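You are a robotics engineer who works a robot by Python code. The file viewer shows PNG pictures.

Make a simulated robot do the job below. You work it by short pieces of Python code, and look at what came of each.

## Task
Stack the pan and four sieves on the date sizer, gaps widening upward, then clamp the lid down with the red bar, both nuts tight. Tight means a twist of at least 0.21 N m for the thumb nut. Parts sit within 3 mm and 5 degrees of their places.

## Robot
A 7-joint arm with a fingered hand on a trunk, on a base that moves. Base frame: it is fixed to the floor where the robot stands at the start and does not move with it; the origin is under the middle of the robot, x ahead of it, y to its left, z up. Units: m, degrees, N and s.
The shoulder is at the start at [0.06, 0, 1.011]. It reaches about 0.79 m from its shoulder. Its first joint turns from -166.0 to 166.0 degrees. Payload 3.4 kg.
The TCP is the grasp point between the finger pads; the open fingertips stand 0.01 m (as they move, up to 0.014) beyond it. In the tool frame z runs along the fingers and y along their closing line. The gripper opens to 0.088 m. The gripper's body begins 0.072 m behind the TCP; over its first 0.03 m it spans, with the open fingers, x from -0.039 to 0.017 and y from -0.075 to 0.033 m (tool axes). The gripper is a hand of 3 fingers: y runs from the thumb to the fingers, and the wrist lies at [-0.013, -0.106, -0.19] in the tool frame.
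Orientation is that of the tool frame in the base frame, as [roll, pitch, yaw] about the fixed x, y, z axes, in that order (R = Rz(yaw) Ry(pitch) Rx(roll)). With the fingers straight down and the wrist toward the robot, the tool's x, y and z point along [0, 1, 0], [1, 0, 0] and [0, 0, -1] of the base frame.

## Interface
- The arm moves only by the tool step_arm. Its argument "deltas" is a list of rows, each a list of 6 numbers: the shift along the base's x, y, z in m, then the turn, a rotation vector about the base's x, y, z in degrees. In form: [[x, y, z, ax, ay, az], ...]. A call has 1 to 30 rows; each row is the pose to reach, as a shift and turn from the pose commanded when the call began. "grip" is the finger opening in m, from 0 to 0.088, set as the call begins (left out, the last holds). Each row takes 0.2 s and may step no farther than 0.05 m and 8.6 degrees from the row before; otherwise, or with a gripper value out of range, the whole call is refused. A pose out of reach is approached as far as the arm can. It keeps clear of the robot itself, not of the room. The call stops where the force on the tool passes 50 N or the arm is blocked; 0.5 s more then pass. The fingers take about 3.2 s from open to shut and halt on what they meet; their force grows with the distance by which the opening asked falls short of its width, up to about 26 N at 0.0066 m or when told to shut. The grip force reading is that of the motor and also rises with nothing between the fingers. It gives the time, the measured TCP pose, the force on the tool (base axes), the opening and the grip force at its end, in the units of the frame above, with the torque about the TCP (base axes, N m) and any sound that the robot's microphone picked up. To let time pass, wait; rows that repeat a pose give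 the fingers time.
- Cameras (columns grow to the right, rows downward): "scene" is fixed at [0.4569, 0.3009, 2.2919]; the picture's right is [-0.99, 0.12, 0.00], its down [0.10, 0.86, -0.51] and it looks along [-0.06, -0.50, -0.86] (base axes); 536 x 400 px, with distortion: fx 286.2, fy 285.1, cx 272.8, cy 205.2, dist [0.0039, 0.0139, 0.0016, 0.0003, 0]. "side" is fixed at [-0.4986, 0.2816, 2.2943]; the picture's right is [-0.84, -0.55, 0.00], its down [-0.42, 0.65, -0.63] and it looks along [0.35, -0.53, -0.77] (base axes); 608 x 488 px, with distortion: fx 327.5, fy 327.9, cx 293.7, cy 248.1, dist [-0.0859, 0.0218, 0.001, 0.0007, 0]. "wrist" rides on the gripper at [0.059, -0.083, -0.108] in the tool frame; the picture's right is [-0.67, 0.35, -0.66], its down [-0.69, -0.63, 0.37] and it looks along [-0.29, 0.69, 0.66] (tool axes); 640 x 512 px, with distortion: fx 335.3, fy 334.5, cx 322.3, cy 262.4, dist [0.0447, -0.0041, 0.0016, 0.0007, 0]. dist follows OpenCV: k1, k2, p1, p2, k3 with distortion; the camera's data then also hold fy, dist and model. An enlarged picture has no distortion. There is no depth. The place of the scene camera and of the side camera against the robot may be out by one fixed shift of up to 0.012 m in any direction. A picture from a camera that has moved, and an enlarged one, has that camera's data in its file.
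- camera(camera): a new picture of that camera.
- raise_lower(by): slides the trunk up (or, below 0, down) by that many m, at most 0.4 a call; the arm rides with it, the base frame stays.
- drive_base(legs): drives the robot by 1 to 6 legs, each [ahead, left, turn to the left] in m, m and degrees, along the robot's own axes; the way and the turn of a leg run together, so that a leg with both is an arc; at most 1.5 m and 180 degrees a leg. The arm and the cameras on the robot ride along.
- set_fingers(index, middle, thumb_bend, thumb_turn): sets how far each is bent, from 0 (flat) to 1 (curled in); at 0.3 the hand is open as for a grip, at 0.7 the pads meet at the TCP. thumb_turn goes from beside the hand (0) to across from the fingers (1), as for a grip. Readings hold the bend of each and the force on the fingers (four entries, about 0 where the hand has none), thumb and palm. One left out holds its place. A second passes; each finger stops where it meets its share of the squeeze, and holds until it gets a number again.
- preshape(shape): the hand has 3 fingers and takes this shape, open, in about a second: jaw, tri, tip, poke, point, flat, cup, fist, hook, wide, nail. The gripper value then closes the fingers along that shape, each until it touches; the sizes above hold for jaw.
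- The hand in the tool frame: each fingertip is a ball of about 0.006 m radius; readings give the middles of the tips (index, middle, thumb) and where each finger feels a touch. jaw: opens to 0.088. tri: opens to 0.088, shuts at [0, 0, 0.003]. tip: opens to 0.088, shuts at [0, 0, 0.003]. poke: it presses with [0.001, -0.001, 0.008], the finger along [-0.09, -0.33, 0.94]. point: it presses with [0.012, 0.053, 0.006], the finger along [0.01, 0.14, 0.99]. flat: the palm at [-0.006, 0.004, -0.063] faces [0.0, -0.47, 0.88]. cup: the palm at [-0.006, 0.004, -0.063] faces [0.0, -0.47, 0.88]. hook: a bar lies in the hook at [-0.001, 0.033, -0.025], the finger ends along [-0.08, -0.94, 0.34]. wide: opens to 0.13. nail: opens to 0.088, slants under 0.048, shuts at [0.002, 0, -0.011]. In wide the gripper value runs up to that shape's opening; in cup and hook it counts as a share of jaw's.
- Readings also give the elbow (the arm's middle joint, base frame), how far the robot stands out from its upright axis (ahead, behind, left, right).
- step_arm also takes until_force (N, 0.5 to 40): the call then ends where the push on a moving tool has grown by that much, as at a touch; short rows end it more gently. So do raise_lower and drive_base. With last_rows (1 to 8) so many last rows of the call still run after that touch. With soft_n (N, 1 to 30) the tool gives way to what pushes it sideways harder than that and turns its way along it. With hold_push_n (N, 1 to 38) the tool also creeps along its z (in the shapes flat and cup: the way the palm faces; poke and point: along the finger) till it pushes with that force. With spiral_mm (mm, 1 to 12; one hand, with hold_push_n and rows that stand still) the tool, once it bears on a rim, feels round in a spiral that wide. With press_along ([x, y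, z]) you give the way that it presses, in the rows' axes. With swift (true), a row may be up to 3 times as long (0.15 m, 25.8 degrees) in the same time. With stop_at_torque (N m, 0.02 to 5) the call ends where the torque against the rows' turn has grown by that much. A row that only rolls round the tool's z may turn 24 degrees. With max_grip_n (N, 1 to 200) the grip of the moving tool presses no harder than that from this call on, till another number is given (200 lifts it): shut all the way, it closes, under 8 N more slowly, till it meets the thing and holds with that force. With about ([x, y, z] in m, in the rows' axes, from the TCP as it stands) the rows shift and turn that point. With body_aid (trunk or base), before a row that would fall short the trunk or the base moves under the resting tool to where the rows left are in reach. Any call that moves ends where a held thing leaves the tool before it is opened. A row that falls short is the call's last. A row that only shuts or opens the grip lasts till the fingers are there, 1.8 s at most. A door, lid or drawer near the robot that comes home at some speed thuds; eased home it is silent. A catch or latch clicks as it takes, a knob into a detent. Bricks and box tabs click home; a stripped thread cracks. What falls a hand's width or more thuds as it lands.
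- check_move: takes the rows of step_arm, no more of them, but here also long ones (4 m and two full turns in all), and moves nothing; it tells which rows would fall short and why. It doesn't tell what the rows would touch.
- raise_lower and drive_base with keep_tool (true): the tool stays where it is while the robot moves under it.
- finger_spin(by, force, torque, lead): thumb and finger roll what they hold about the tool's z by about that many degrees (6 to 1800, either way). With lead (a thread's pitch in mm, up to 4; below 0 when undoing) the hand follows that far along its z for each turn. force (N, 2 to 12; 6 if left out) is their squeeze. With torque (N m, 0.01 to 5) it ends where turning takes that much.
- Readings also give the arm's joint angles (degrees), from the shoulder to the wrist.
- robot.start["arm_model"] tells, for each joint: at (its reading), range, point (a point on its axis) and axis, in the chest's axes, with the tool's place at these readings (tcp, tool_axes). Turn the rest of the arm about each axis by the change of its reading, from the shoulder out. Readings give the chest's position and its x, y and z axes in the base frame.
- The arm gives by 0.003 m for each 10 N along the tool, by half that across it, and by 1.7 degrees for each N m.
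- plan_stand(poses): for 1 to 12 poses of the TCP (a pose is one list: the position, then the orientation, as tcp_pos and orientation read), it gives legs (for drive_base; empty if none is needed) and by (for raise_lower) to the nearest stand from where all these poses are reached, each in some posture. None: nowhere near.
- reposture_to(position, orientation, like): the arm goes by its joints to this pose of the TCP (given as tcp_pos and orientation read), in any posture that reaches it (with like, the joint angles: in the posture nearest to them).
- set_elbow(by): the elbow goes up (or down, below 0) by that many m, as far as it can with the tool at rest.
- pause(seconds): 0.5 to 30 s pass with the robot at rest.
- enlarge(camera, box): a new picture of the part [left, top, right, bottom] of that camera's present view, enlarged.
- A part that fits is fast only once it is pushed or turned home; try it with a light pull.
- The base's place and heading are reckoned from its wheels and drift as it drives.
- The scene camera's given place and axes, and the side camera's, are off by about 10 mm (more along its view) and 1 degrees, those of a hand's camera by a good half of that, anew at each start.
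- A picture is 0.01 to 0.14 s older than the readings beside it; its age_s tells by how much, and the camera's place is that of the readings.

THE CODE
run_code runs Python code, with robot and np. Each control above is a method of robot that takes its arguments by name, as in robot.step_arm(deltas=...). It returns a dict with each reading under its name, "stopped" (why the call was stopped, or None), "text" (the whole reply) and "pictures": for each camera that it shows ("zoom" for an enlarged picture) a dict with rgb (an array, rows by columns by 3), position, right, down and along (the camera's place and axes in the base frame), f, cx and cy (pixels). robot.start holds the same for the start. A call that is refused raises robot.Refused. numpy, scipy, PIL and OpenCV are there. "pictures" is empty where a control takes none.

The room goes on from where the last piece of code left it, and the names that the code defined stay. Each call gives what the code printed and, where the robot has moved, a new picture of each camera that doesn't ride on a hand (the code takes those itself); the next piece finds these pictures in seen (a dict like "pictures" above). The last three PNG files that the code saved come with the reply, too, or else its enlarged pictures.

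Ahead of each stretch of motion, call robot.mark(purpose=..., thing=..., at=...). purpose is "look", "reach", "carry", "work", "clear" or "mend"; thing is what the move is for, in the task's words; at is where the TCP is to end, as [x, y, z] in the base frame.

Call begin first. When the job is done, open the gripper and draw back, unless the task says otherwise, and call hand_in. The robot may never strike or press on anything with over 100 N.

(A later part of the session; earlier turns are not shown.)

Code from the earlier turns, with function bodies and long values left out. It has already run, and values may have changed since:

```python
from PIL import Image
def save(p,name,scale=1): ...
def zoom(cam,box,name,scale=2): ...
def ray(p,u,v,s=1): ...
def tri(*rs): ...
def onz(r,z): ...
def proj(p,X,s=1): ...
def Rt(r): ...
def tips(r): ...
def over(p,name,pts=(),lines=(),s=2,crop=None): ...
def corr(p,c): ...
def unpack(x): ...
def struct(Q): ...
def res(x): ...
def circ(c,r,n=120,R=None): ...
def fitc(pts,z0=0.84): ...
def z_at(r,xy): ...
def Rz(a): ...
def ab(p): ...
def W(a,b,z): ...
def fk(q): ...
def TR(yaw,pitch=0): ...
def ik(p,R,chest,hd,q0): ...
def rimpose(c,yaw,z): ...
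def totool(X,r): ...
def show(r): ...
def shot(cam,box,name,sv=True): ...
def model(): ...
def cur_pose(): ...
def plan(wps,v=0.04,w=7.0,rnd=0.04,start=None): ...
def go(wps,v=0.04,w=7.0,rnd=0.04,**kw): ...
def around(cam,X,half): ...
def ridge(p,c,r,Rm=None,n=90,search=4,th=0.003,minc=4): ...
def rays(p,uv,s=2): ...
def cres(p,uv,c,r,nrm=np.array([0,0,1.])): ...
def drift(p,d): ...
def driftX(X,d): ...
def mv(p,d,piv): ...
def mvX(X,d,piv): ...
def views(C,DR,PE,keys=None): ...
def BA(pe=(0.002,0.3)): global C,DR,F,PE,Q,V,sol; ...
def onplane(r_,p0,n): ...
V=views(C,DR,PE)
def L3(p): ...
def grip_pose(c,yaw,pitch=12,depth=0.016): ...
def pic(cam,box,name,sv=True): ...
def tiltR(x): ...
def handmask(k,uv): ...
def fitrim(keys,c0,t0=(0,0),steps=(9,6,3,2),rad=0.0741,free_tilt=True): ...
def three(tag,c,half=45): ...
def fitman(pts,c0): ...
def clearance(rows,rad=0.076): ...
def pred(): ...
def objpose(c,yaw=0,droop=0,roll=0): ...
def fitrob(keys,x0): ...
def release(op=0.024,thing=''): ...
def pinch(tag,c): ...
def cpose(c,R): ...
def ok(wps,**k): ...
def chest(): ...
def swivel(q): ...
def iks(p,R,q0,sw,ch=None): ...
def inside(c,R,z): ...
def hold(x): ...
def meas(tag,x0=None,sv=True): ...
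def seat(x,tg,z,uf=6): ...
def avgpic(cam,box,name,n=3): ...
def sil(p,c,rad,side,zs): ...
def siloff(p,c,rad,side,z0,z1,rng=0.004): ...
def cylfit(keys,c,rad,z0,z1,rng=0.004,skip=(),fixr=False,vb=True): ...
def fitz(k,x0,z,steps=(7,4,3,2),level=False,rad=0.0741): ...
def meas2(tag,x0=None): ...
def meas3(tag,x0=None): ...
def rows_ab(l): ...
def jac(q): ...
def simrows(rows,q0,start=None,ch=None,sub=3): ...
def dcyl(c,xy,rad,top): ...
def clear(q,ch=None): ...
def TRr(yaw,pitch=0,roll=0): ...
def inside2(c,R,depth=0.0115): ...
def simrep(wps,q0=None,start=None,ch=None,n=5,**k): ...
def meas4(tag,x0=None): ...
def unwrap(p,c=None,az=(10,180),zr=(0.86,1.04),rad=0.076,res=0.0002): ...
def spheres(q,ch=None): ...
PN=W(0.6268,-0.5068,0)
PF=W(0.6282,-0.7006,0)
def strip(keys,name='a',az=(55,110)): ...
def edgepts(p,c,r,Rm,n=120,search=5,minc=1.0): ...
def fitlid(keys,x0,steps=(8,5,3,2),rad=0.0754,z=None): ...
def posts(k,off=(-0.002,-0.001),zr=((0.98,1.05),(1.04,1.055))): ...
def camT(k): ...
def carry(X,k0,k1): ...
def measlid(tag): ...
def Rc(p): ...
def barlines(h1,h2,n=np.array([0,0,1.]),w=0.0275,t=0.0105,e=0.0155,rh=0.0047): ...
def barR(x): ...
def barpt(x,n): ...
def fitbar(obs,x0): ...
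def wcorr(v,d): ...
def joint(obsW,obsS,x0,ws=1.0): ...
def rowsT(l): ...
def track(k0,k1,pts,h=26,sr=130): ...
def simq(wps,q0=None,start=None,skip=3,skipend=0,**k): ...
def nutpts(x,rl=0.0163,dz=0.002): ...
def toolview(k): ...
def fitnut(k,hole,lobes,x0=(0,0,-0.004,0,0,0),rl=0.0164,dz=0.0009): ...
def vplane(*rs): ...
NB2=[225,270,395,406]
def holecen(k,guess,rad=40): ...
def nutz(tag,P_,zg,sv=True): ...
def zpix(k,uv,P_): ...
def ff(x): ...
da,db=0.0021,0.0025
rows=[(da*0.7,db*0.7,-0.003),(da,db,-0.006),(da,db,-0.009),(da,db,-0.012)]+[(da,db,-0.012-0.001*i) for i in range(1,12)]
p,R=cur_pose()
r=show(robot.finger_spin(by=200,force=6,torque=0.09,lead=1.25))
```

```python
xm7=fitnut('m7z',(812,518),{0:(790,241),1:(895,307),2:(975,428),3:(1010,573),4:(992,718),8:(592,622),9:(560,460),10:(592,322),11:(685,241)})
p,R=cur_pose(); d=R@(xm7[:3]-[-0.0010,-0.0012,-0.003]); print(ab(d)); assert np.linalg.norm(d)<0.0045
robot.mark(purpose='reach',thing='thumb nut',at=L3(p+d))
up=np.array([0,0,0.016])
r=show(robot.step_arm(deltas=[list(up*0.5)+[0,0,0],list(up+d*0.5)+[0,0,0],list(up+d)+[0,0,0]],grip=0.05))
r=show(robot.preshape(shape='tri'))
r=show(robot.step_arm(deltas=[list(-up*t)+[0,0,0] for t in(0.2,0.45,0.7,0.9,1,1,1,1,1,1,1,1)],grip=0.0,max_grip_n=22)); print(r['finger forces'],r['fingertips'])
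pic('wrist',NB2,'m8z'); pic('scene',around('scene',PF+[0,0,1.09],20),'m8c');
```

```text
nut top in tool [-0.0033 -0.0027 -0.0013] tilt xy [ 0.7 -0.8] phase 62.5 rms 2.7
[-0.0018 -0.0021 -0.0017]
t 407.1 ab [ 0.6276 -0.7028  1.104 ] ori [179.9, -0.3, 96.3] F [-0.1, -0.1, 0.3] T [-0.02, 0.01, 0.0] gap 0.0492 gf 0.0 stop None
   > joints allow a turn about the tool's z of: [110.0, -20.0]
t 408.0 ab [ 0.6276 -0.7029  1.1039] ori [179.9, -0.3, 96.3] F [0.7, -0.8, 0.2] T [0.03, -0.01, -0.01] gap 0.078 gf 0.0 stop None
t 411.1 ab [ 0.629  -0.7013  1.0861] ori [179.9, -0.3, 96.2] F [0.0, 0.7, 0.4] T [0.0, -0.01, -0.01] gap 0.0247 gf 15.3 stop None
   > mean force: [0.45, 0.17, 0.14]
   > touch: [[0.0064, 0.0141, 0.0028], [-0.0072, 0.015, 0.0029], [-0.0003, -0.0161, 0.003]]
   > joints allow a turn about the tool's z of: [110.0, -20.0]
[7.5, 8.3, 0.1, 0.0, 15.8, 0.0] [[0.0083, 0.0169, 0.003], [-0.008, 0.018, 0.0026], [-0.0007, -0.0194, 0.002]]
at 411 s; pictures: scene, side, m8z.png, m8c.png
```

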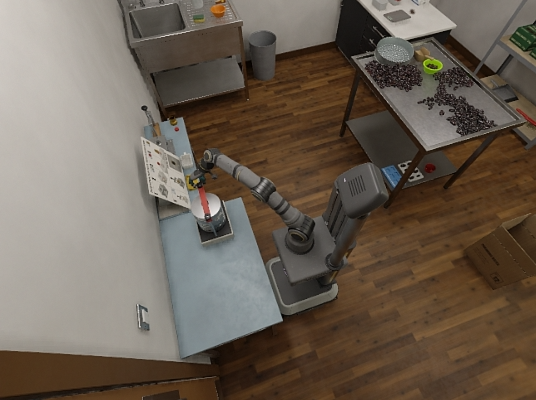

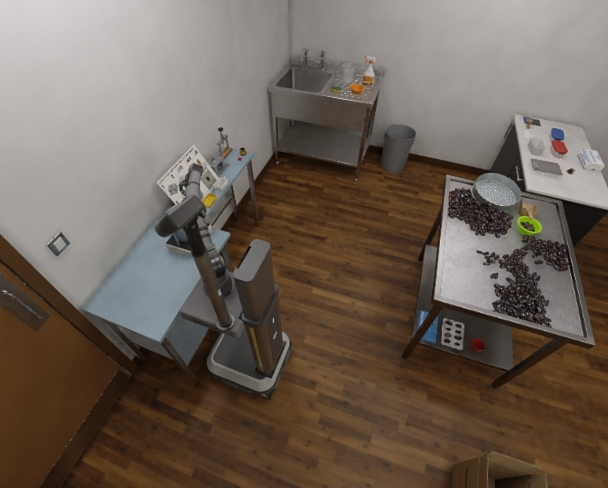

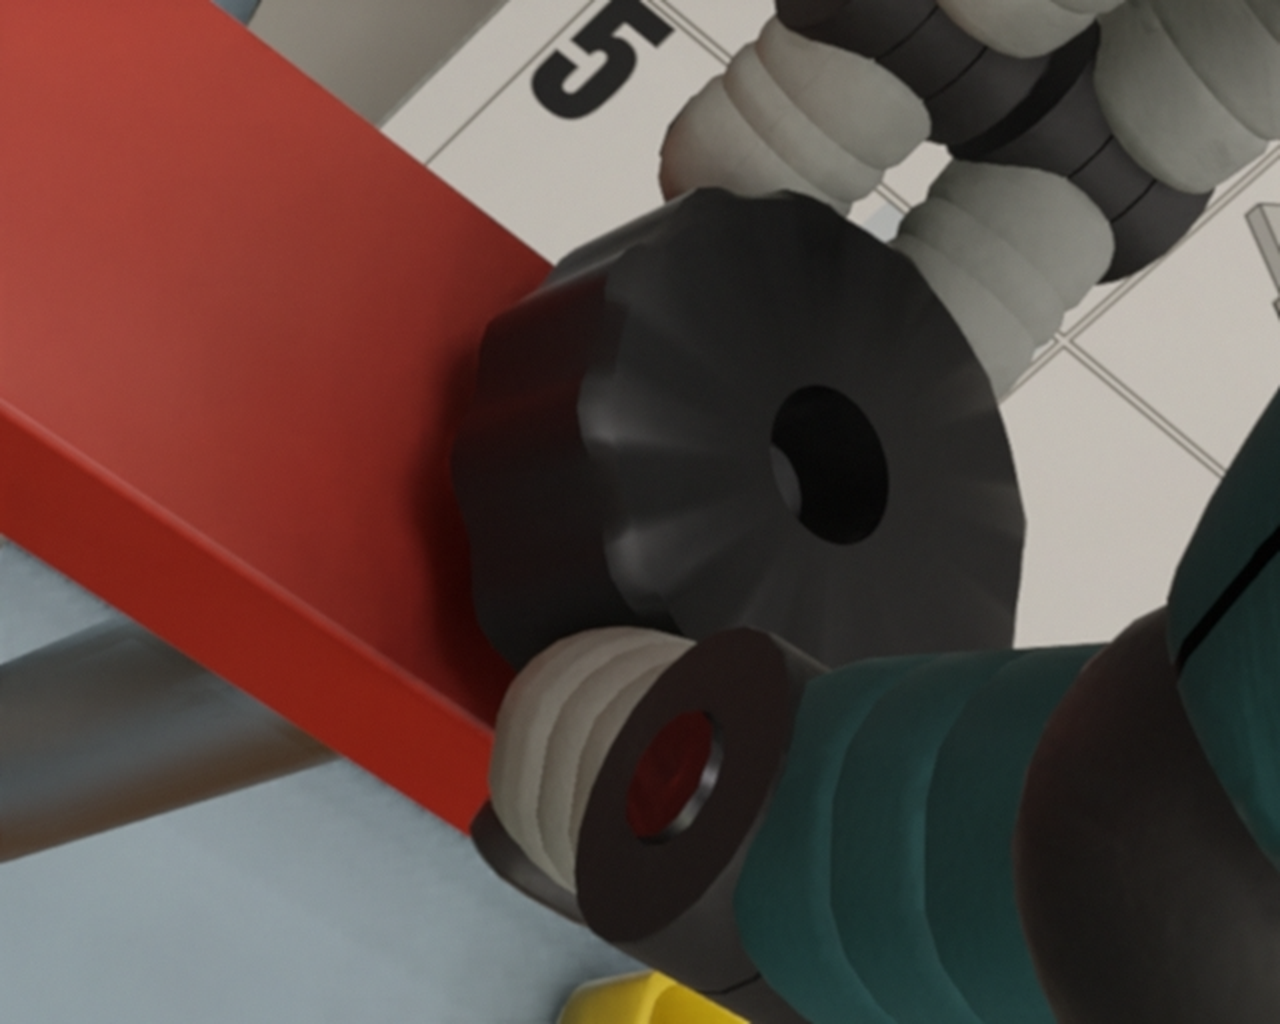

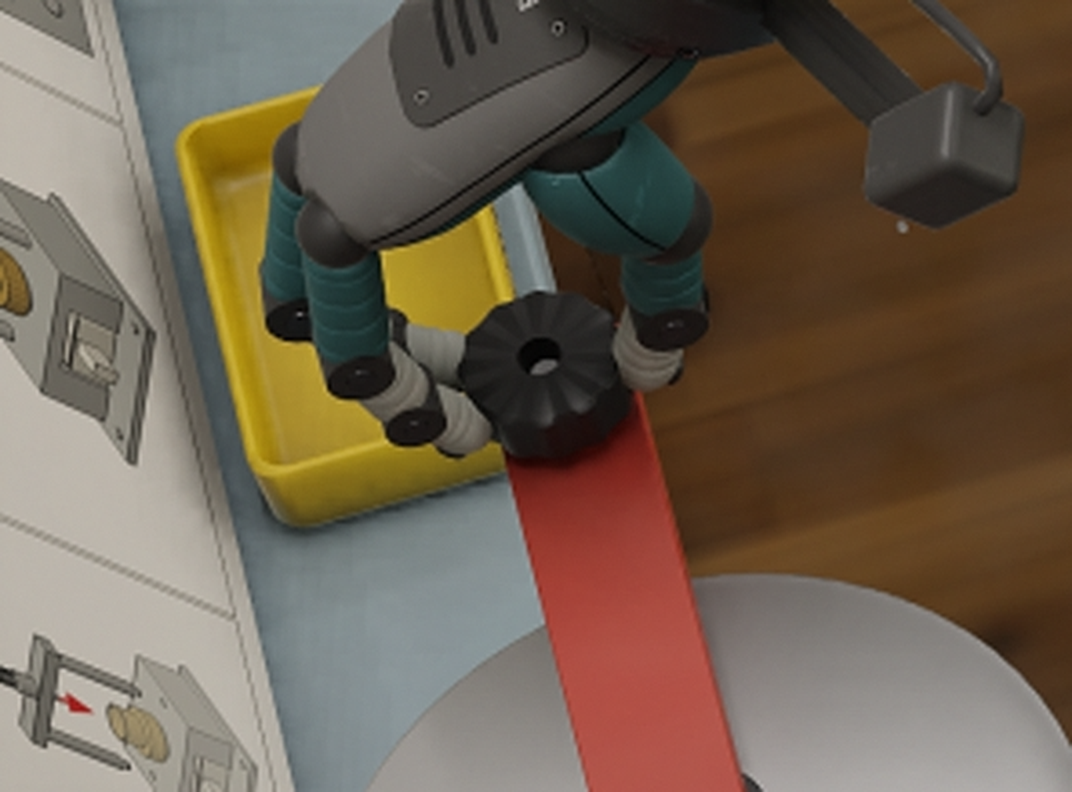

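```python
p,R=cur_pose(); robot.mark(purpose='work',thing='thumb nut',at=L3(p))
abt=L3(R@np.array([-0.001,-0.0005,0]))
rows=[[0,0,0,0,0,-1.8*i] for i in range(1,31)]
assert robot.check_move(deltas=rows)['text'].startswith('every')
r=show(robot.step_arm(deltas=rows,stop_at_torque=0.31,about=abt)); print(r['finger forces'],r['fingertips'],r['joint angles'])
pic('wrist',NB2,'m9z'); pic('scene',around('scene',PF+[0,0,1.09],20),'m9c');
```

```text
t 418.1 ab [ 0.6301 -0.6997  1.0851] ori [179.9, -0.3, 63.8] F [0.5, 3.3, 0.2] T [-0.03, -0.04, 0.28] gap 0.0218 gf 21.7 stop stopped in row 21: the torque grew by the amount asked; the commanded pose is now the measured one
   > touch: [[0.0052, 0.0122, 0.0023], [-0.006, 0.0151, 0.0027], [-0.0014, -0.0163, 0.0025]]
   > joints allow a turn about the tool's z of: [80.0, -50.0]
   > stopped in row 21: the torque grew by the amount asked; the commanded pose is now the measured one
[11.3, 10.0, 0.0, 0.1, 20.0, 0.1] [[0.0068, 0.0151, 0.0027], [-0.0072, 0.0186, 0.0033], [-0.0004, -0.0185, 0.002]] [27.4, 32.9, -31.0, 74.5, 34.0, 42.8, -28.2]
at 418 s; pictures: scene, side, m9z.png, m9c.png
```

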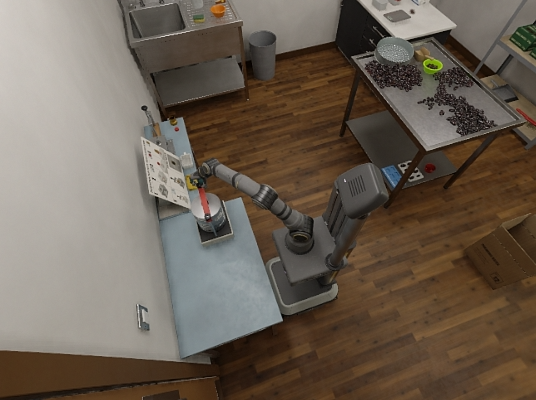

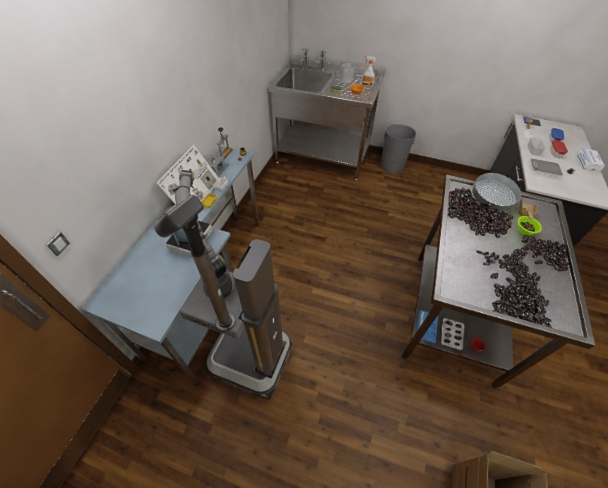

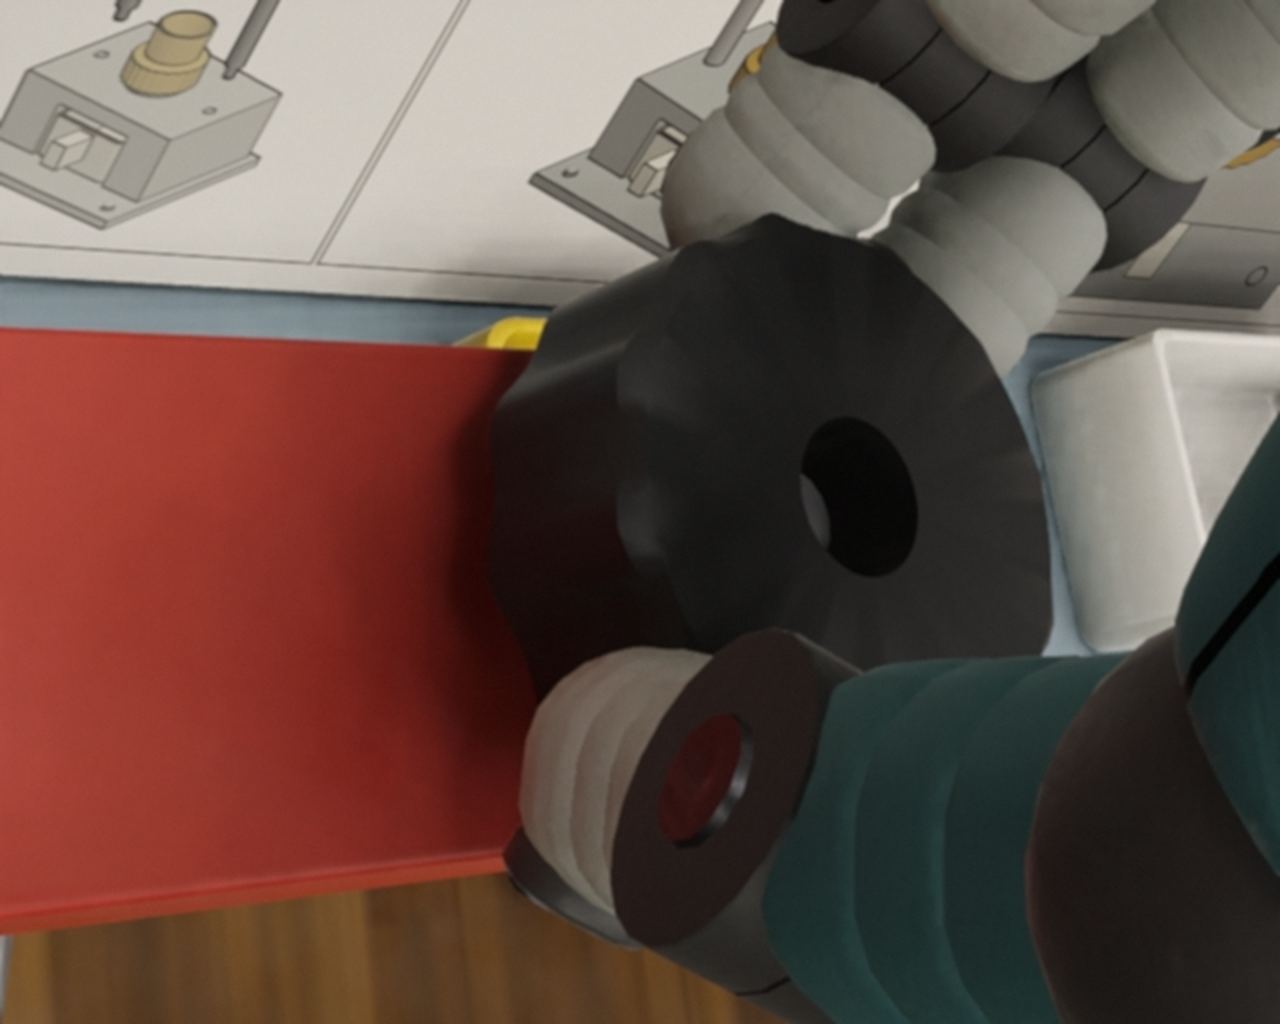

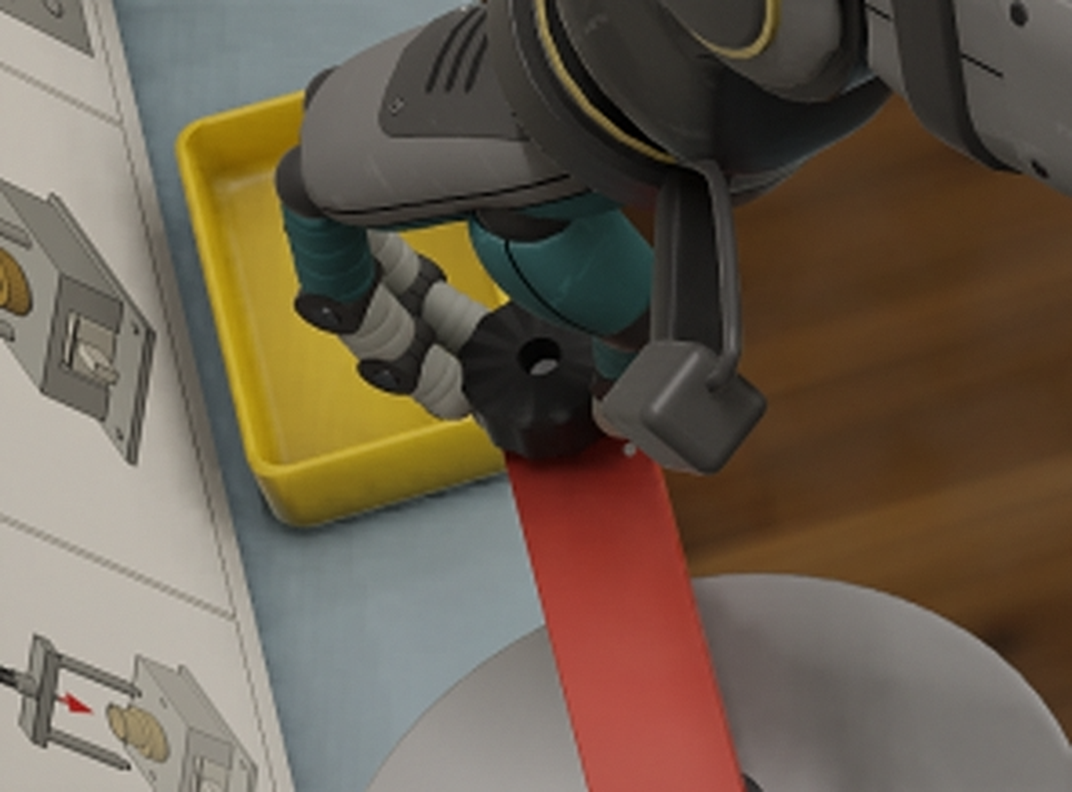

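```python
r=release(0.048,'thumb nut'); assert max(r['finger forces'])<0.5
p,R=cur_pose(); pe=W(0.53,-0.68,1.19)
wps=[(p+[0,0,0.06],R),(pe,R)]; simq(wps)
robot.mark(purpose='clear',thing='date sizer',at=L3(pe))
r=go(wps,v=0.03,grip=0.088)
pic('scene',around('scene',W(0.6275,-0.6037,0.98),40),'z1c'); pic('wrist',None,'z1w')
fitlid(['z1c'],np.r_[W(0.6275,-0.6037,1.0342),0,0],z=1.0342,steps=(4,3,2))
for nm,zt in zip(('pan','11','16','22','29'),(0.9021,0.9343,0.9666,0.9989,1.0312)):
    o=[siloff(V['z1c'],W(0.6275,-0.6037,0),0.0752,sd,zt-0.024,zt-0.006,0.004) for sd in(1,-1)]; print(nm,[(round(a*1000,1),round(g)) for a,g in o],'a-offset mm',round((o[0][0]-o[1][0])*500,1))
strip(['b10c','z1c'])
```

```text
t 419.5 ab [ 0.6283 -0.7006  1.0852] ori [180.0, -0.3, 63.8] F [1.2, 0.1, 1.1] T [0.02, 0.01, -0.03] gap 0.0463 gf 0.0 stop None
   > mean force: [0.27, 1.03, 0.31]
   > joints allow a turn about the tool's z of: [80.0, -50.0]
  rows 7 end [ 26.  12. -37.  82.  25.  55. -30.] sw -9 margin [137.  86. 110.  65. 130.  60. 142.] maxstep 6 {'postF': (0.037, 'tip', 2), 'bar': (0.043, 'tip', 2)}
t 421.7 ab [ 0.5312 -0.6816  1.189 ] ori [180.0, -0.3, 63.8] F [0.2, -0.7, 0.2] T [0.02, 0.02, 0.04] gap 0.0873 gf 0.1 stop None
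   > joints allow a turn about the tool's z of: [110.0, -70.0]
['z1c'] c [ 0.6269 -0.6036  1.0342] tilt [-0.5   0.37] n [110] med 0.17 inl 0.95
pan [(np.float64(0.6), 109), (np.float64(1.0), 67)] a-offset mm -0.2
11 [(np.float64(1.1), 85), (np.float64(0.4), 90)] a-offset mm 0.4
16 [(np.float64(1.1), 63), (np.float64(0.4), 88)] a-offset mm 0.4
22 [(np.float64(2.2), 33), (np.float64(-0.5), 74)] a-offset mm 1.4
29 [(np.float64(-0.6), 72), (np.float64(0.2), 112)] a-offset mm -0.4
at 422 s; pictures: scene, side, z1c.png, z1w.png, a.png
```

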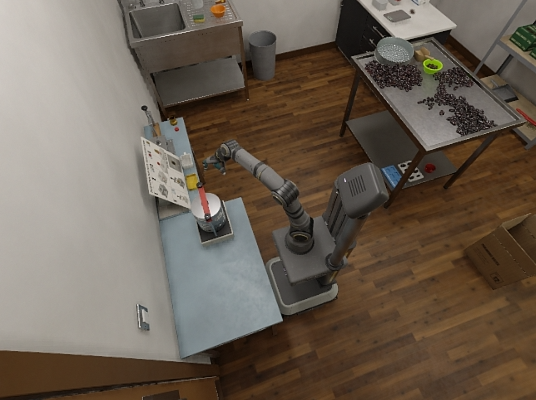

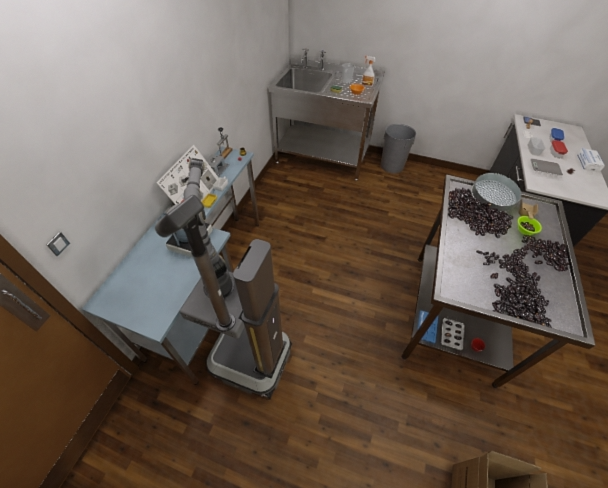

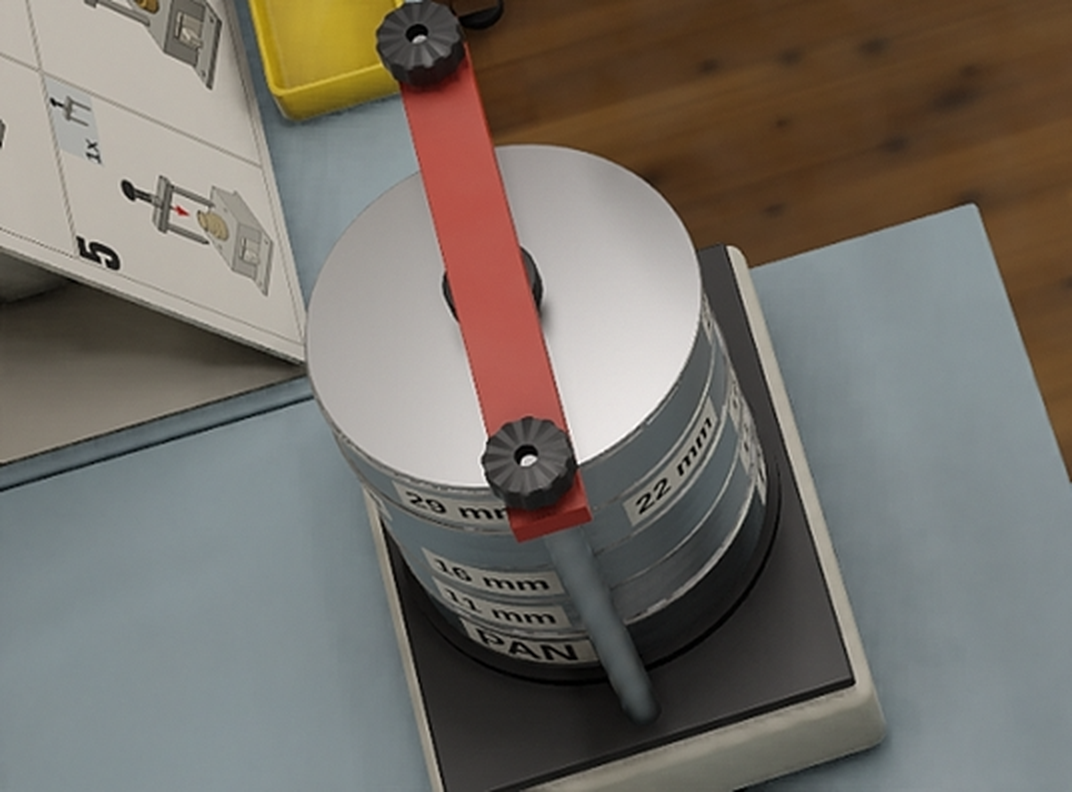

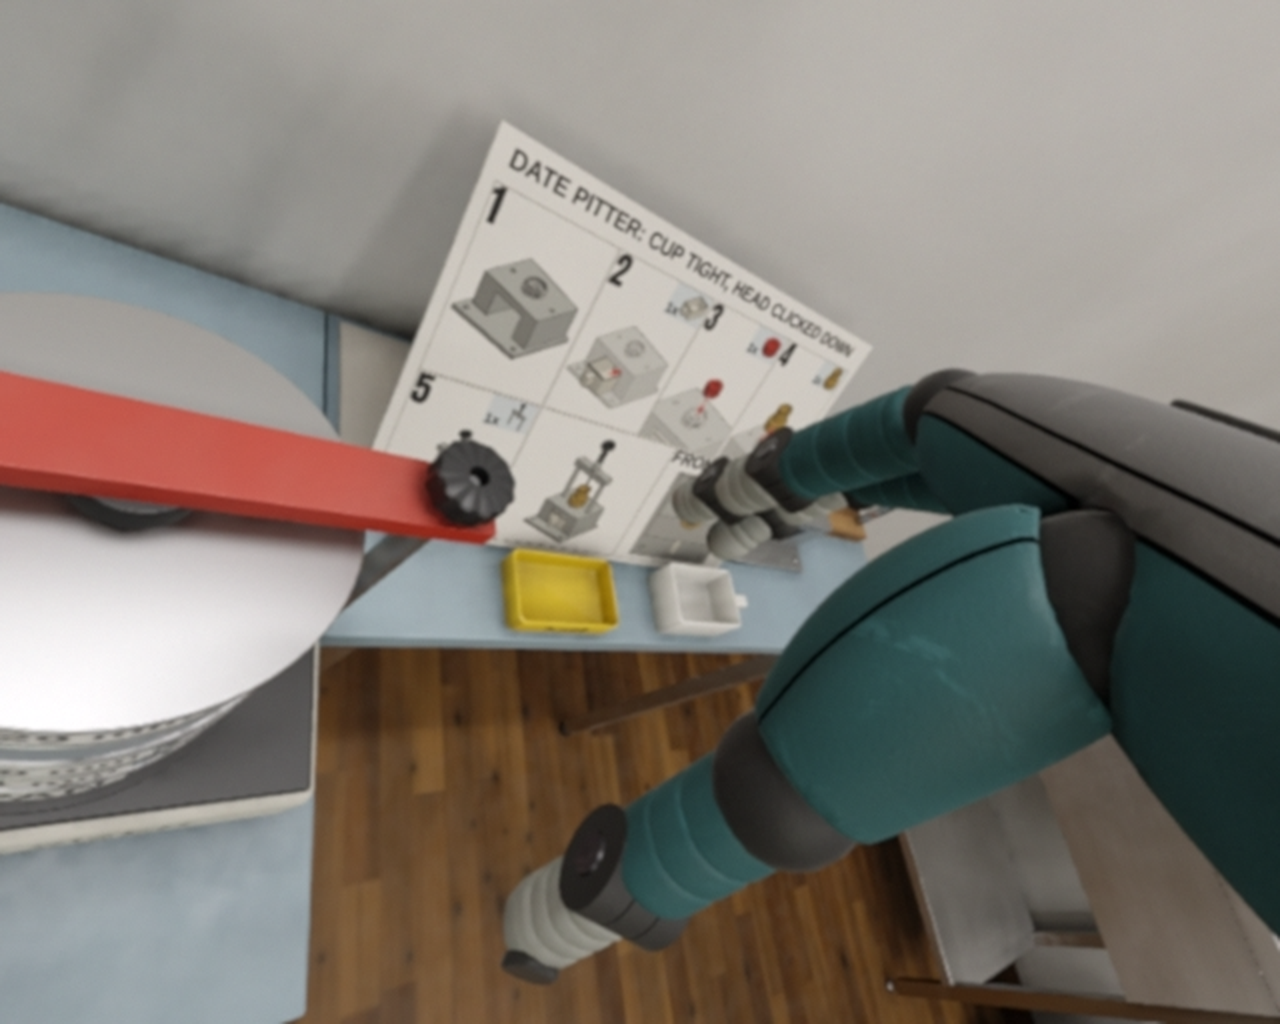

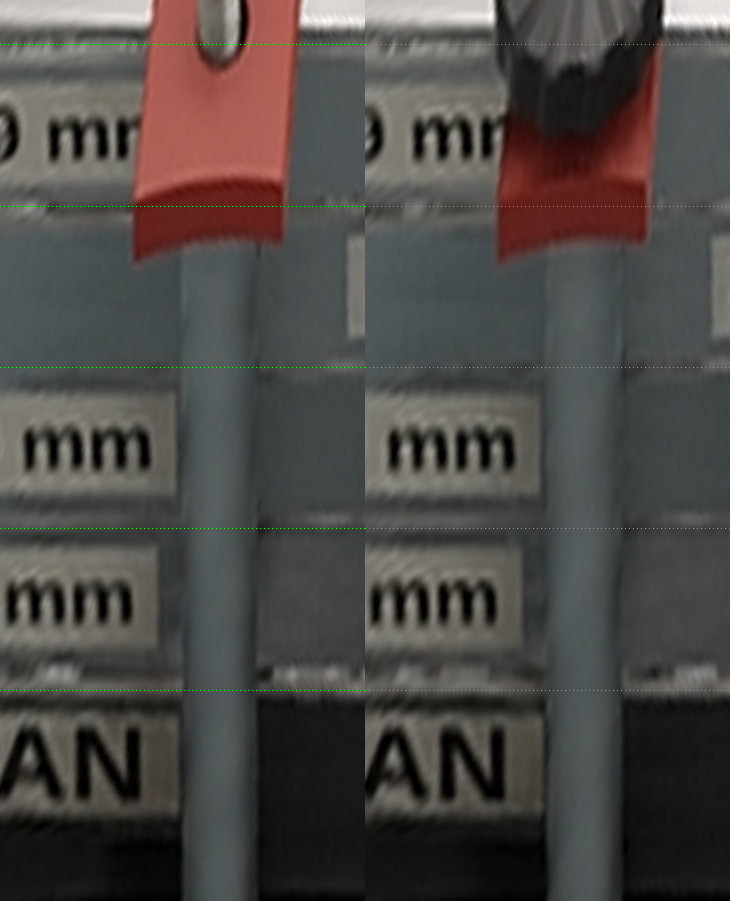

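```python
pic('scene',around('scene',PN+[0,0,1.09],20),'z2n',False); pic('scene',around('scene',PF+[0,0,1.09],20),'z2f',False)
def crop(k): 
    a=np.asarray(V[k]['rgb']).astype(float)[135:250,215:335]; a=255*(a/255)**0.6
    return np.array(Image.fromarray(a.astype(np.uint8)).resize((480,460),Image.LANCZOS))
Image.fromarray(np.vstack([np.hstack([crop('n12c'),crop('z2n')]),np.hstack([crop('m9c'),crop('z2f')])])).save('cmp.png')
```

```text
at 422 s; pictures: cmp.png
```

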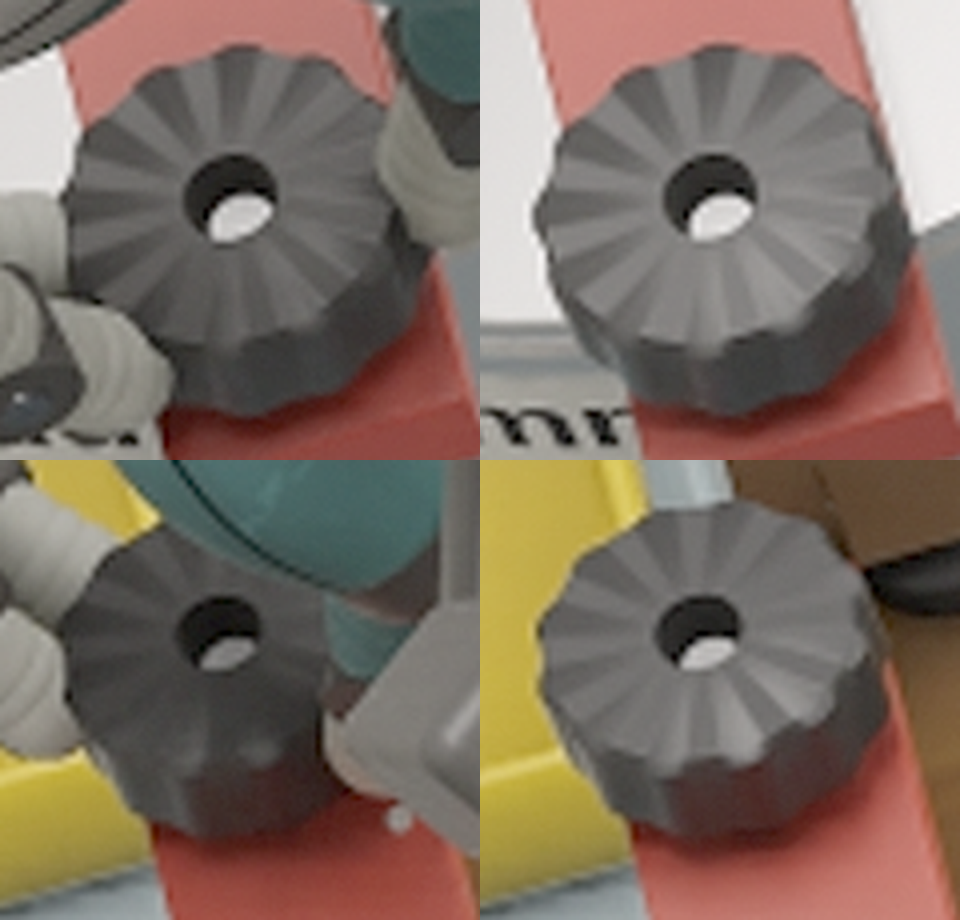

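Request:
hand_in()

```text
Handed in.
```

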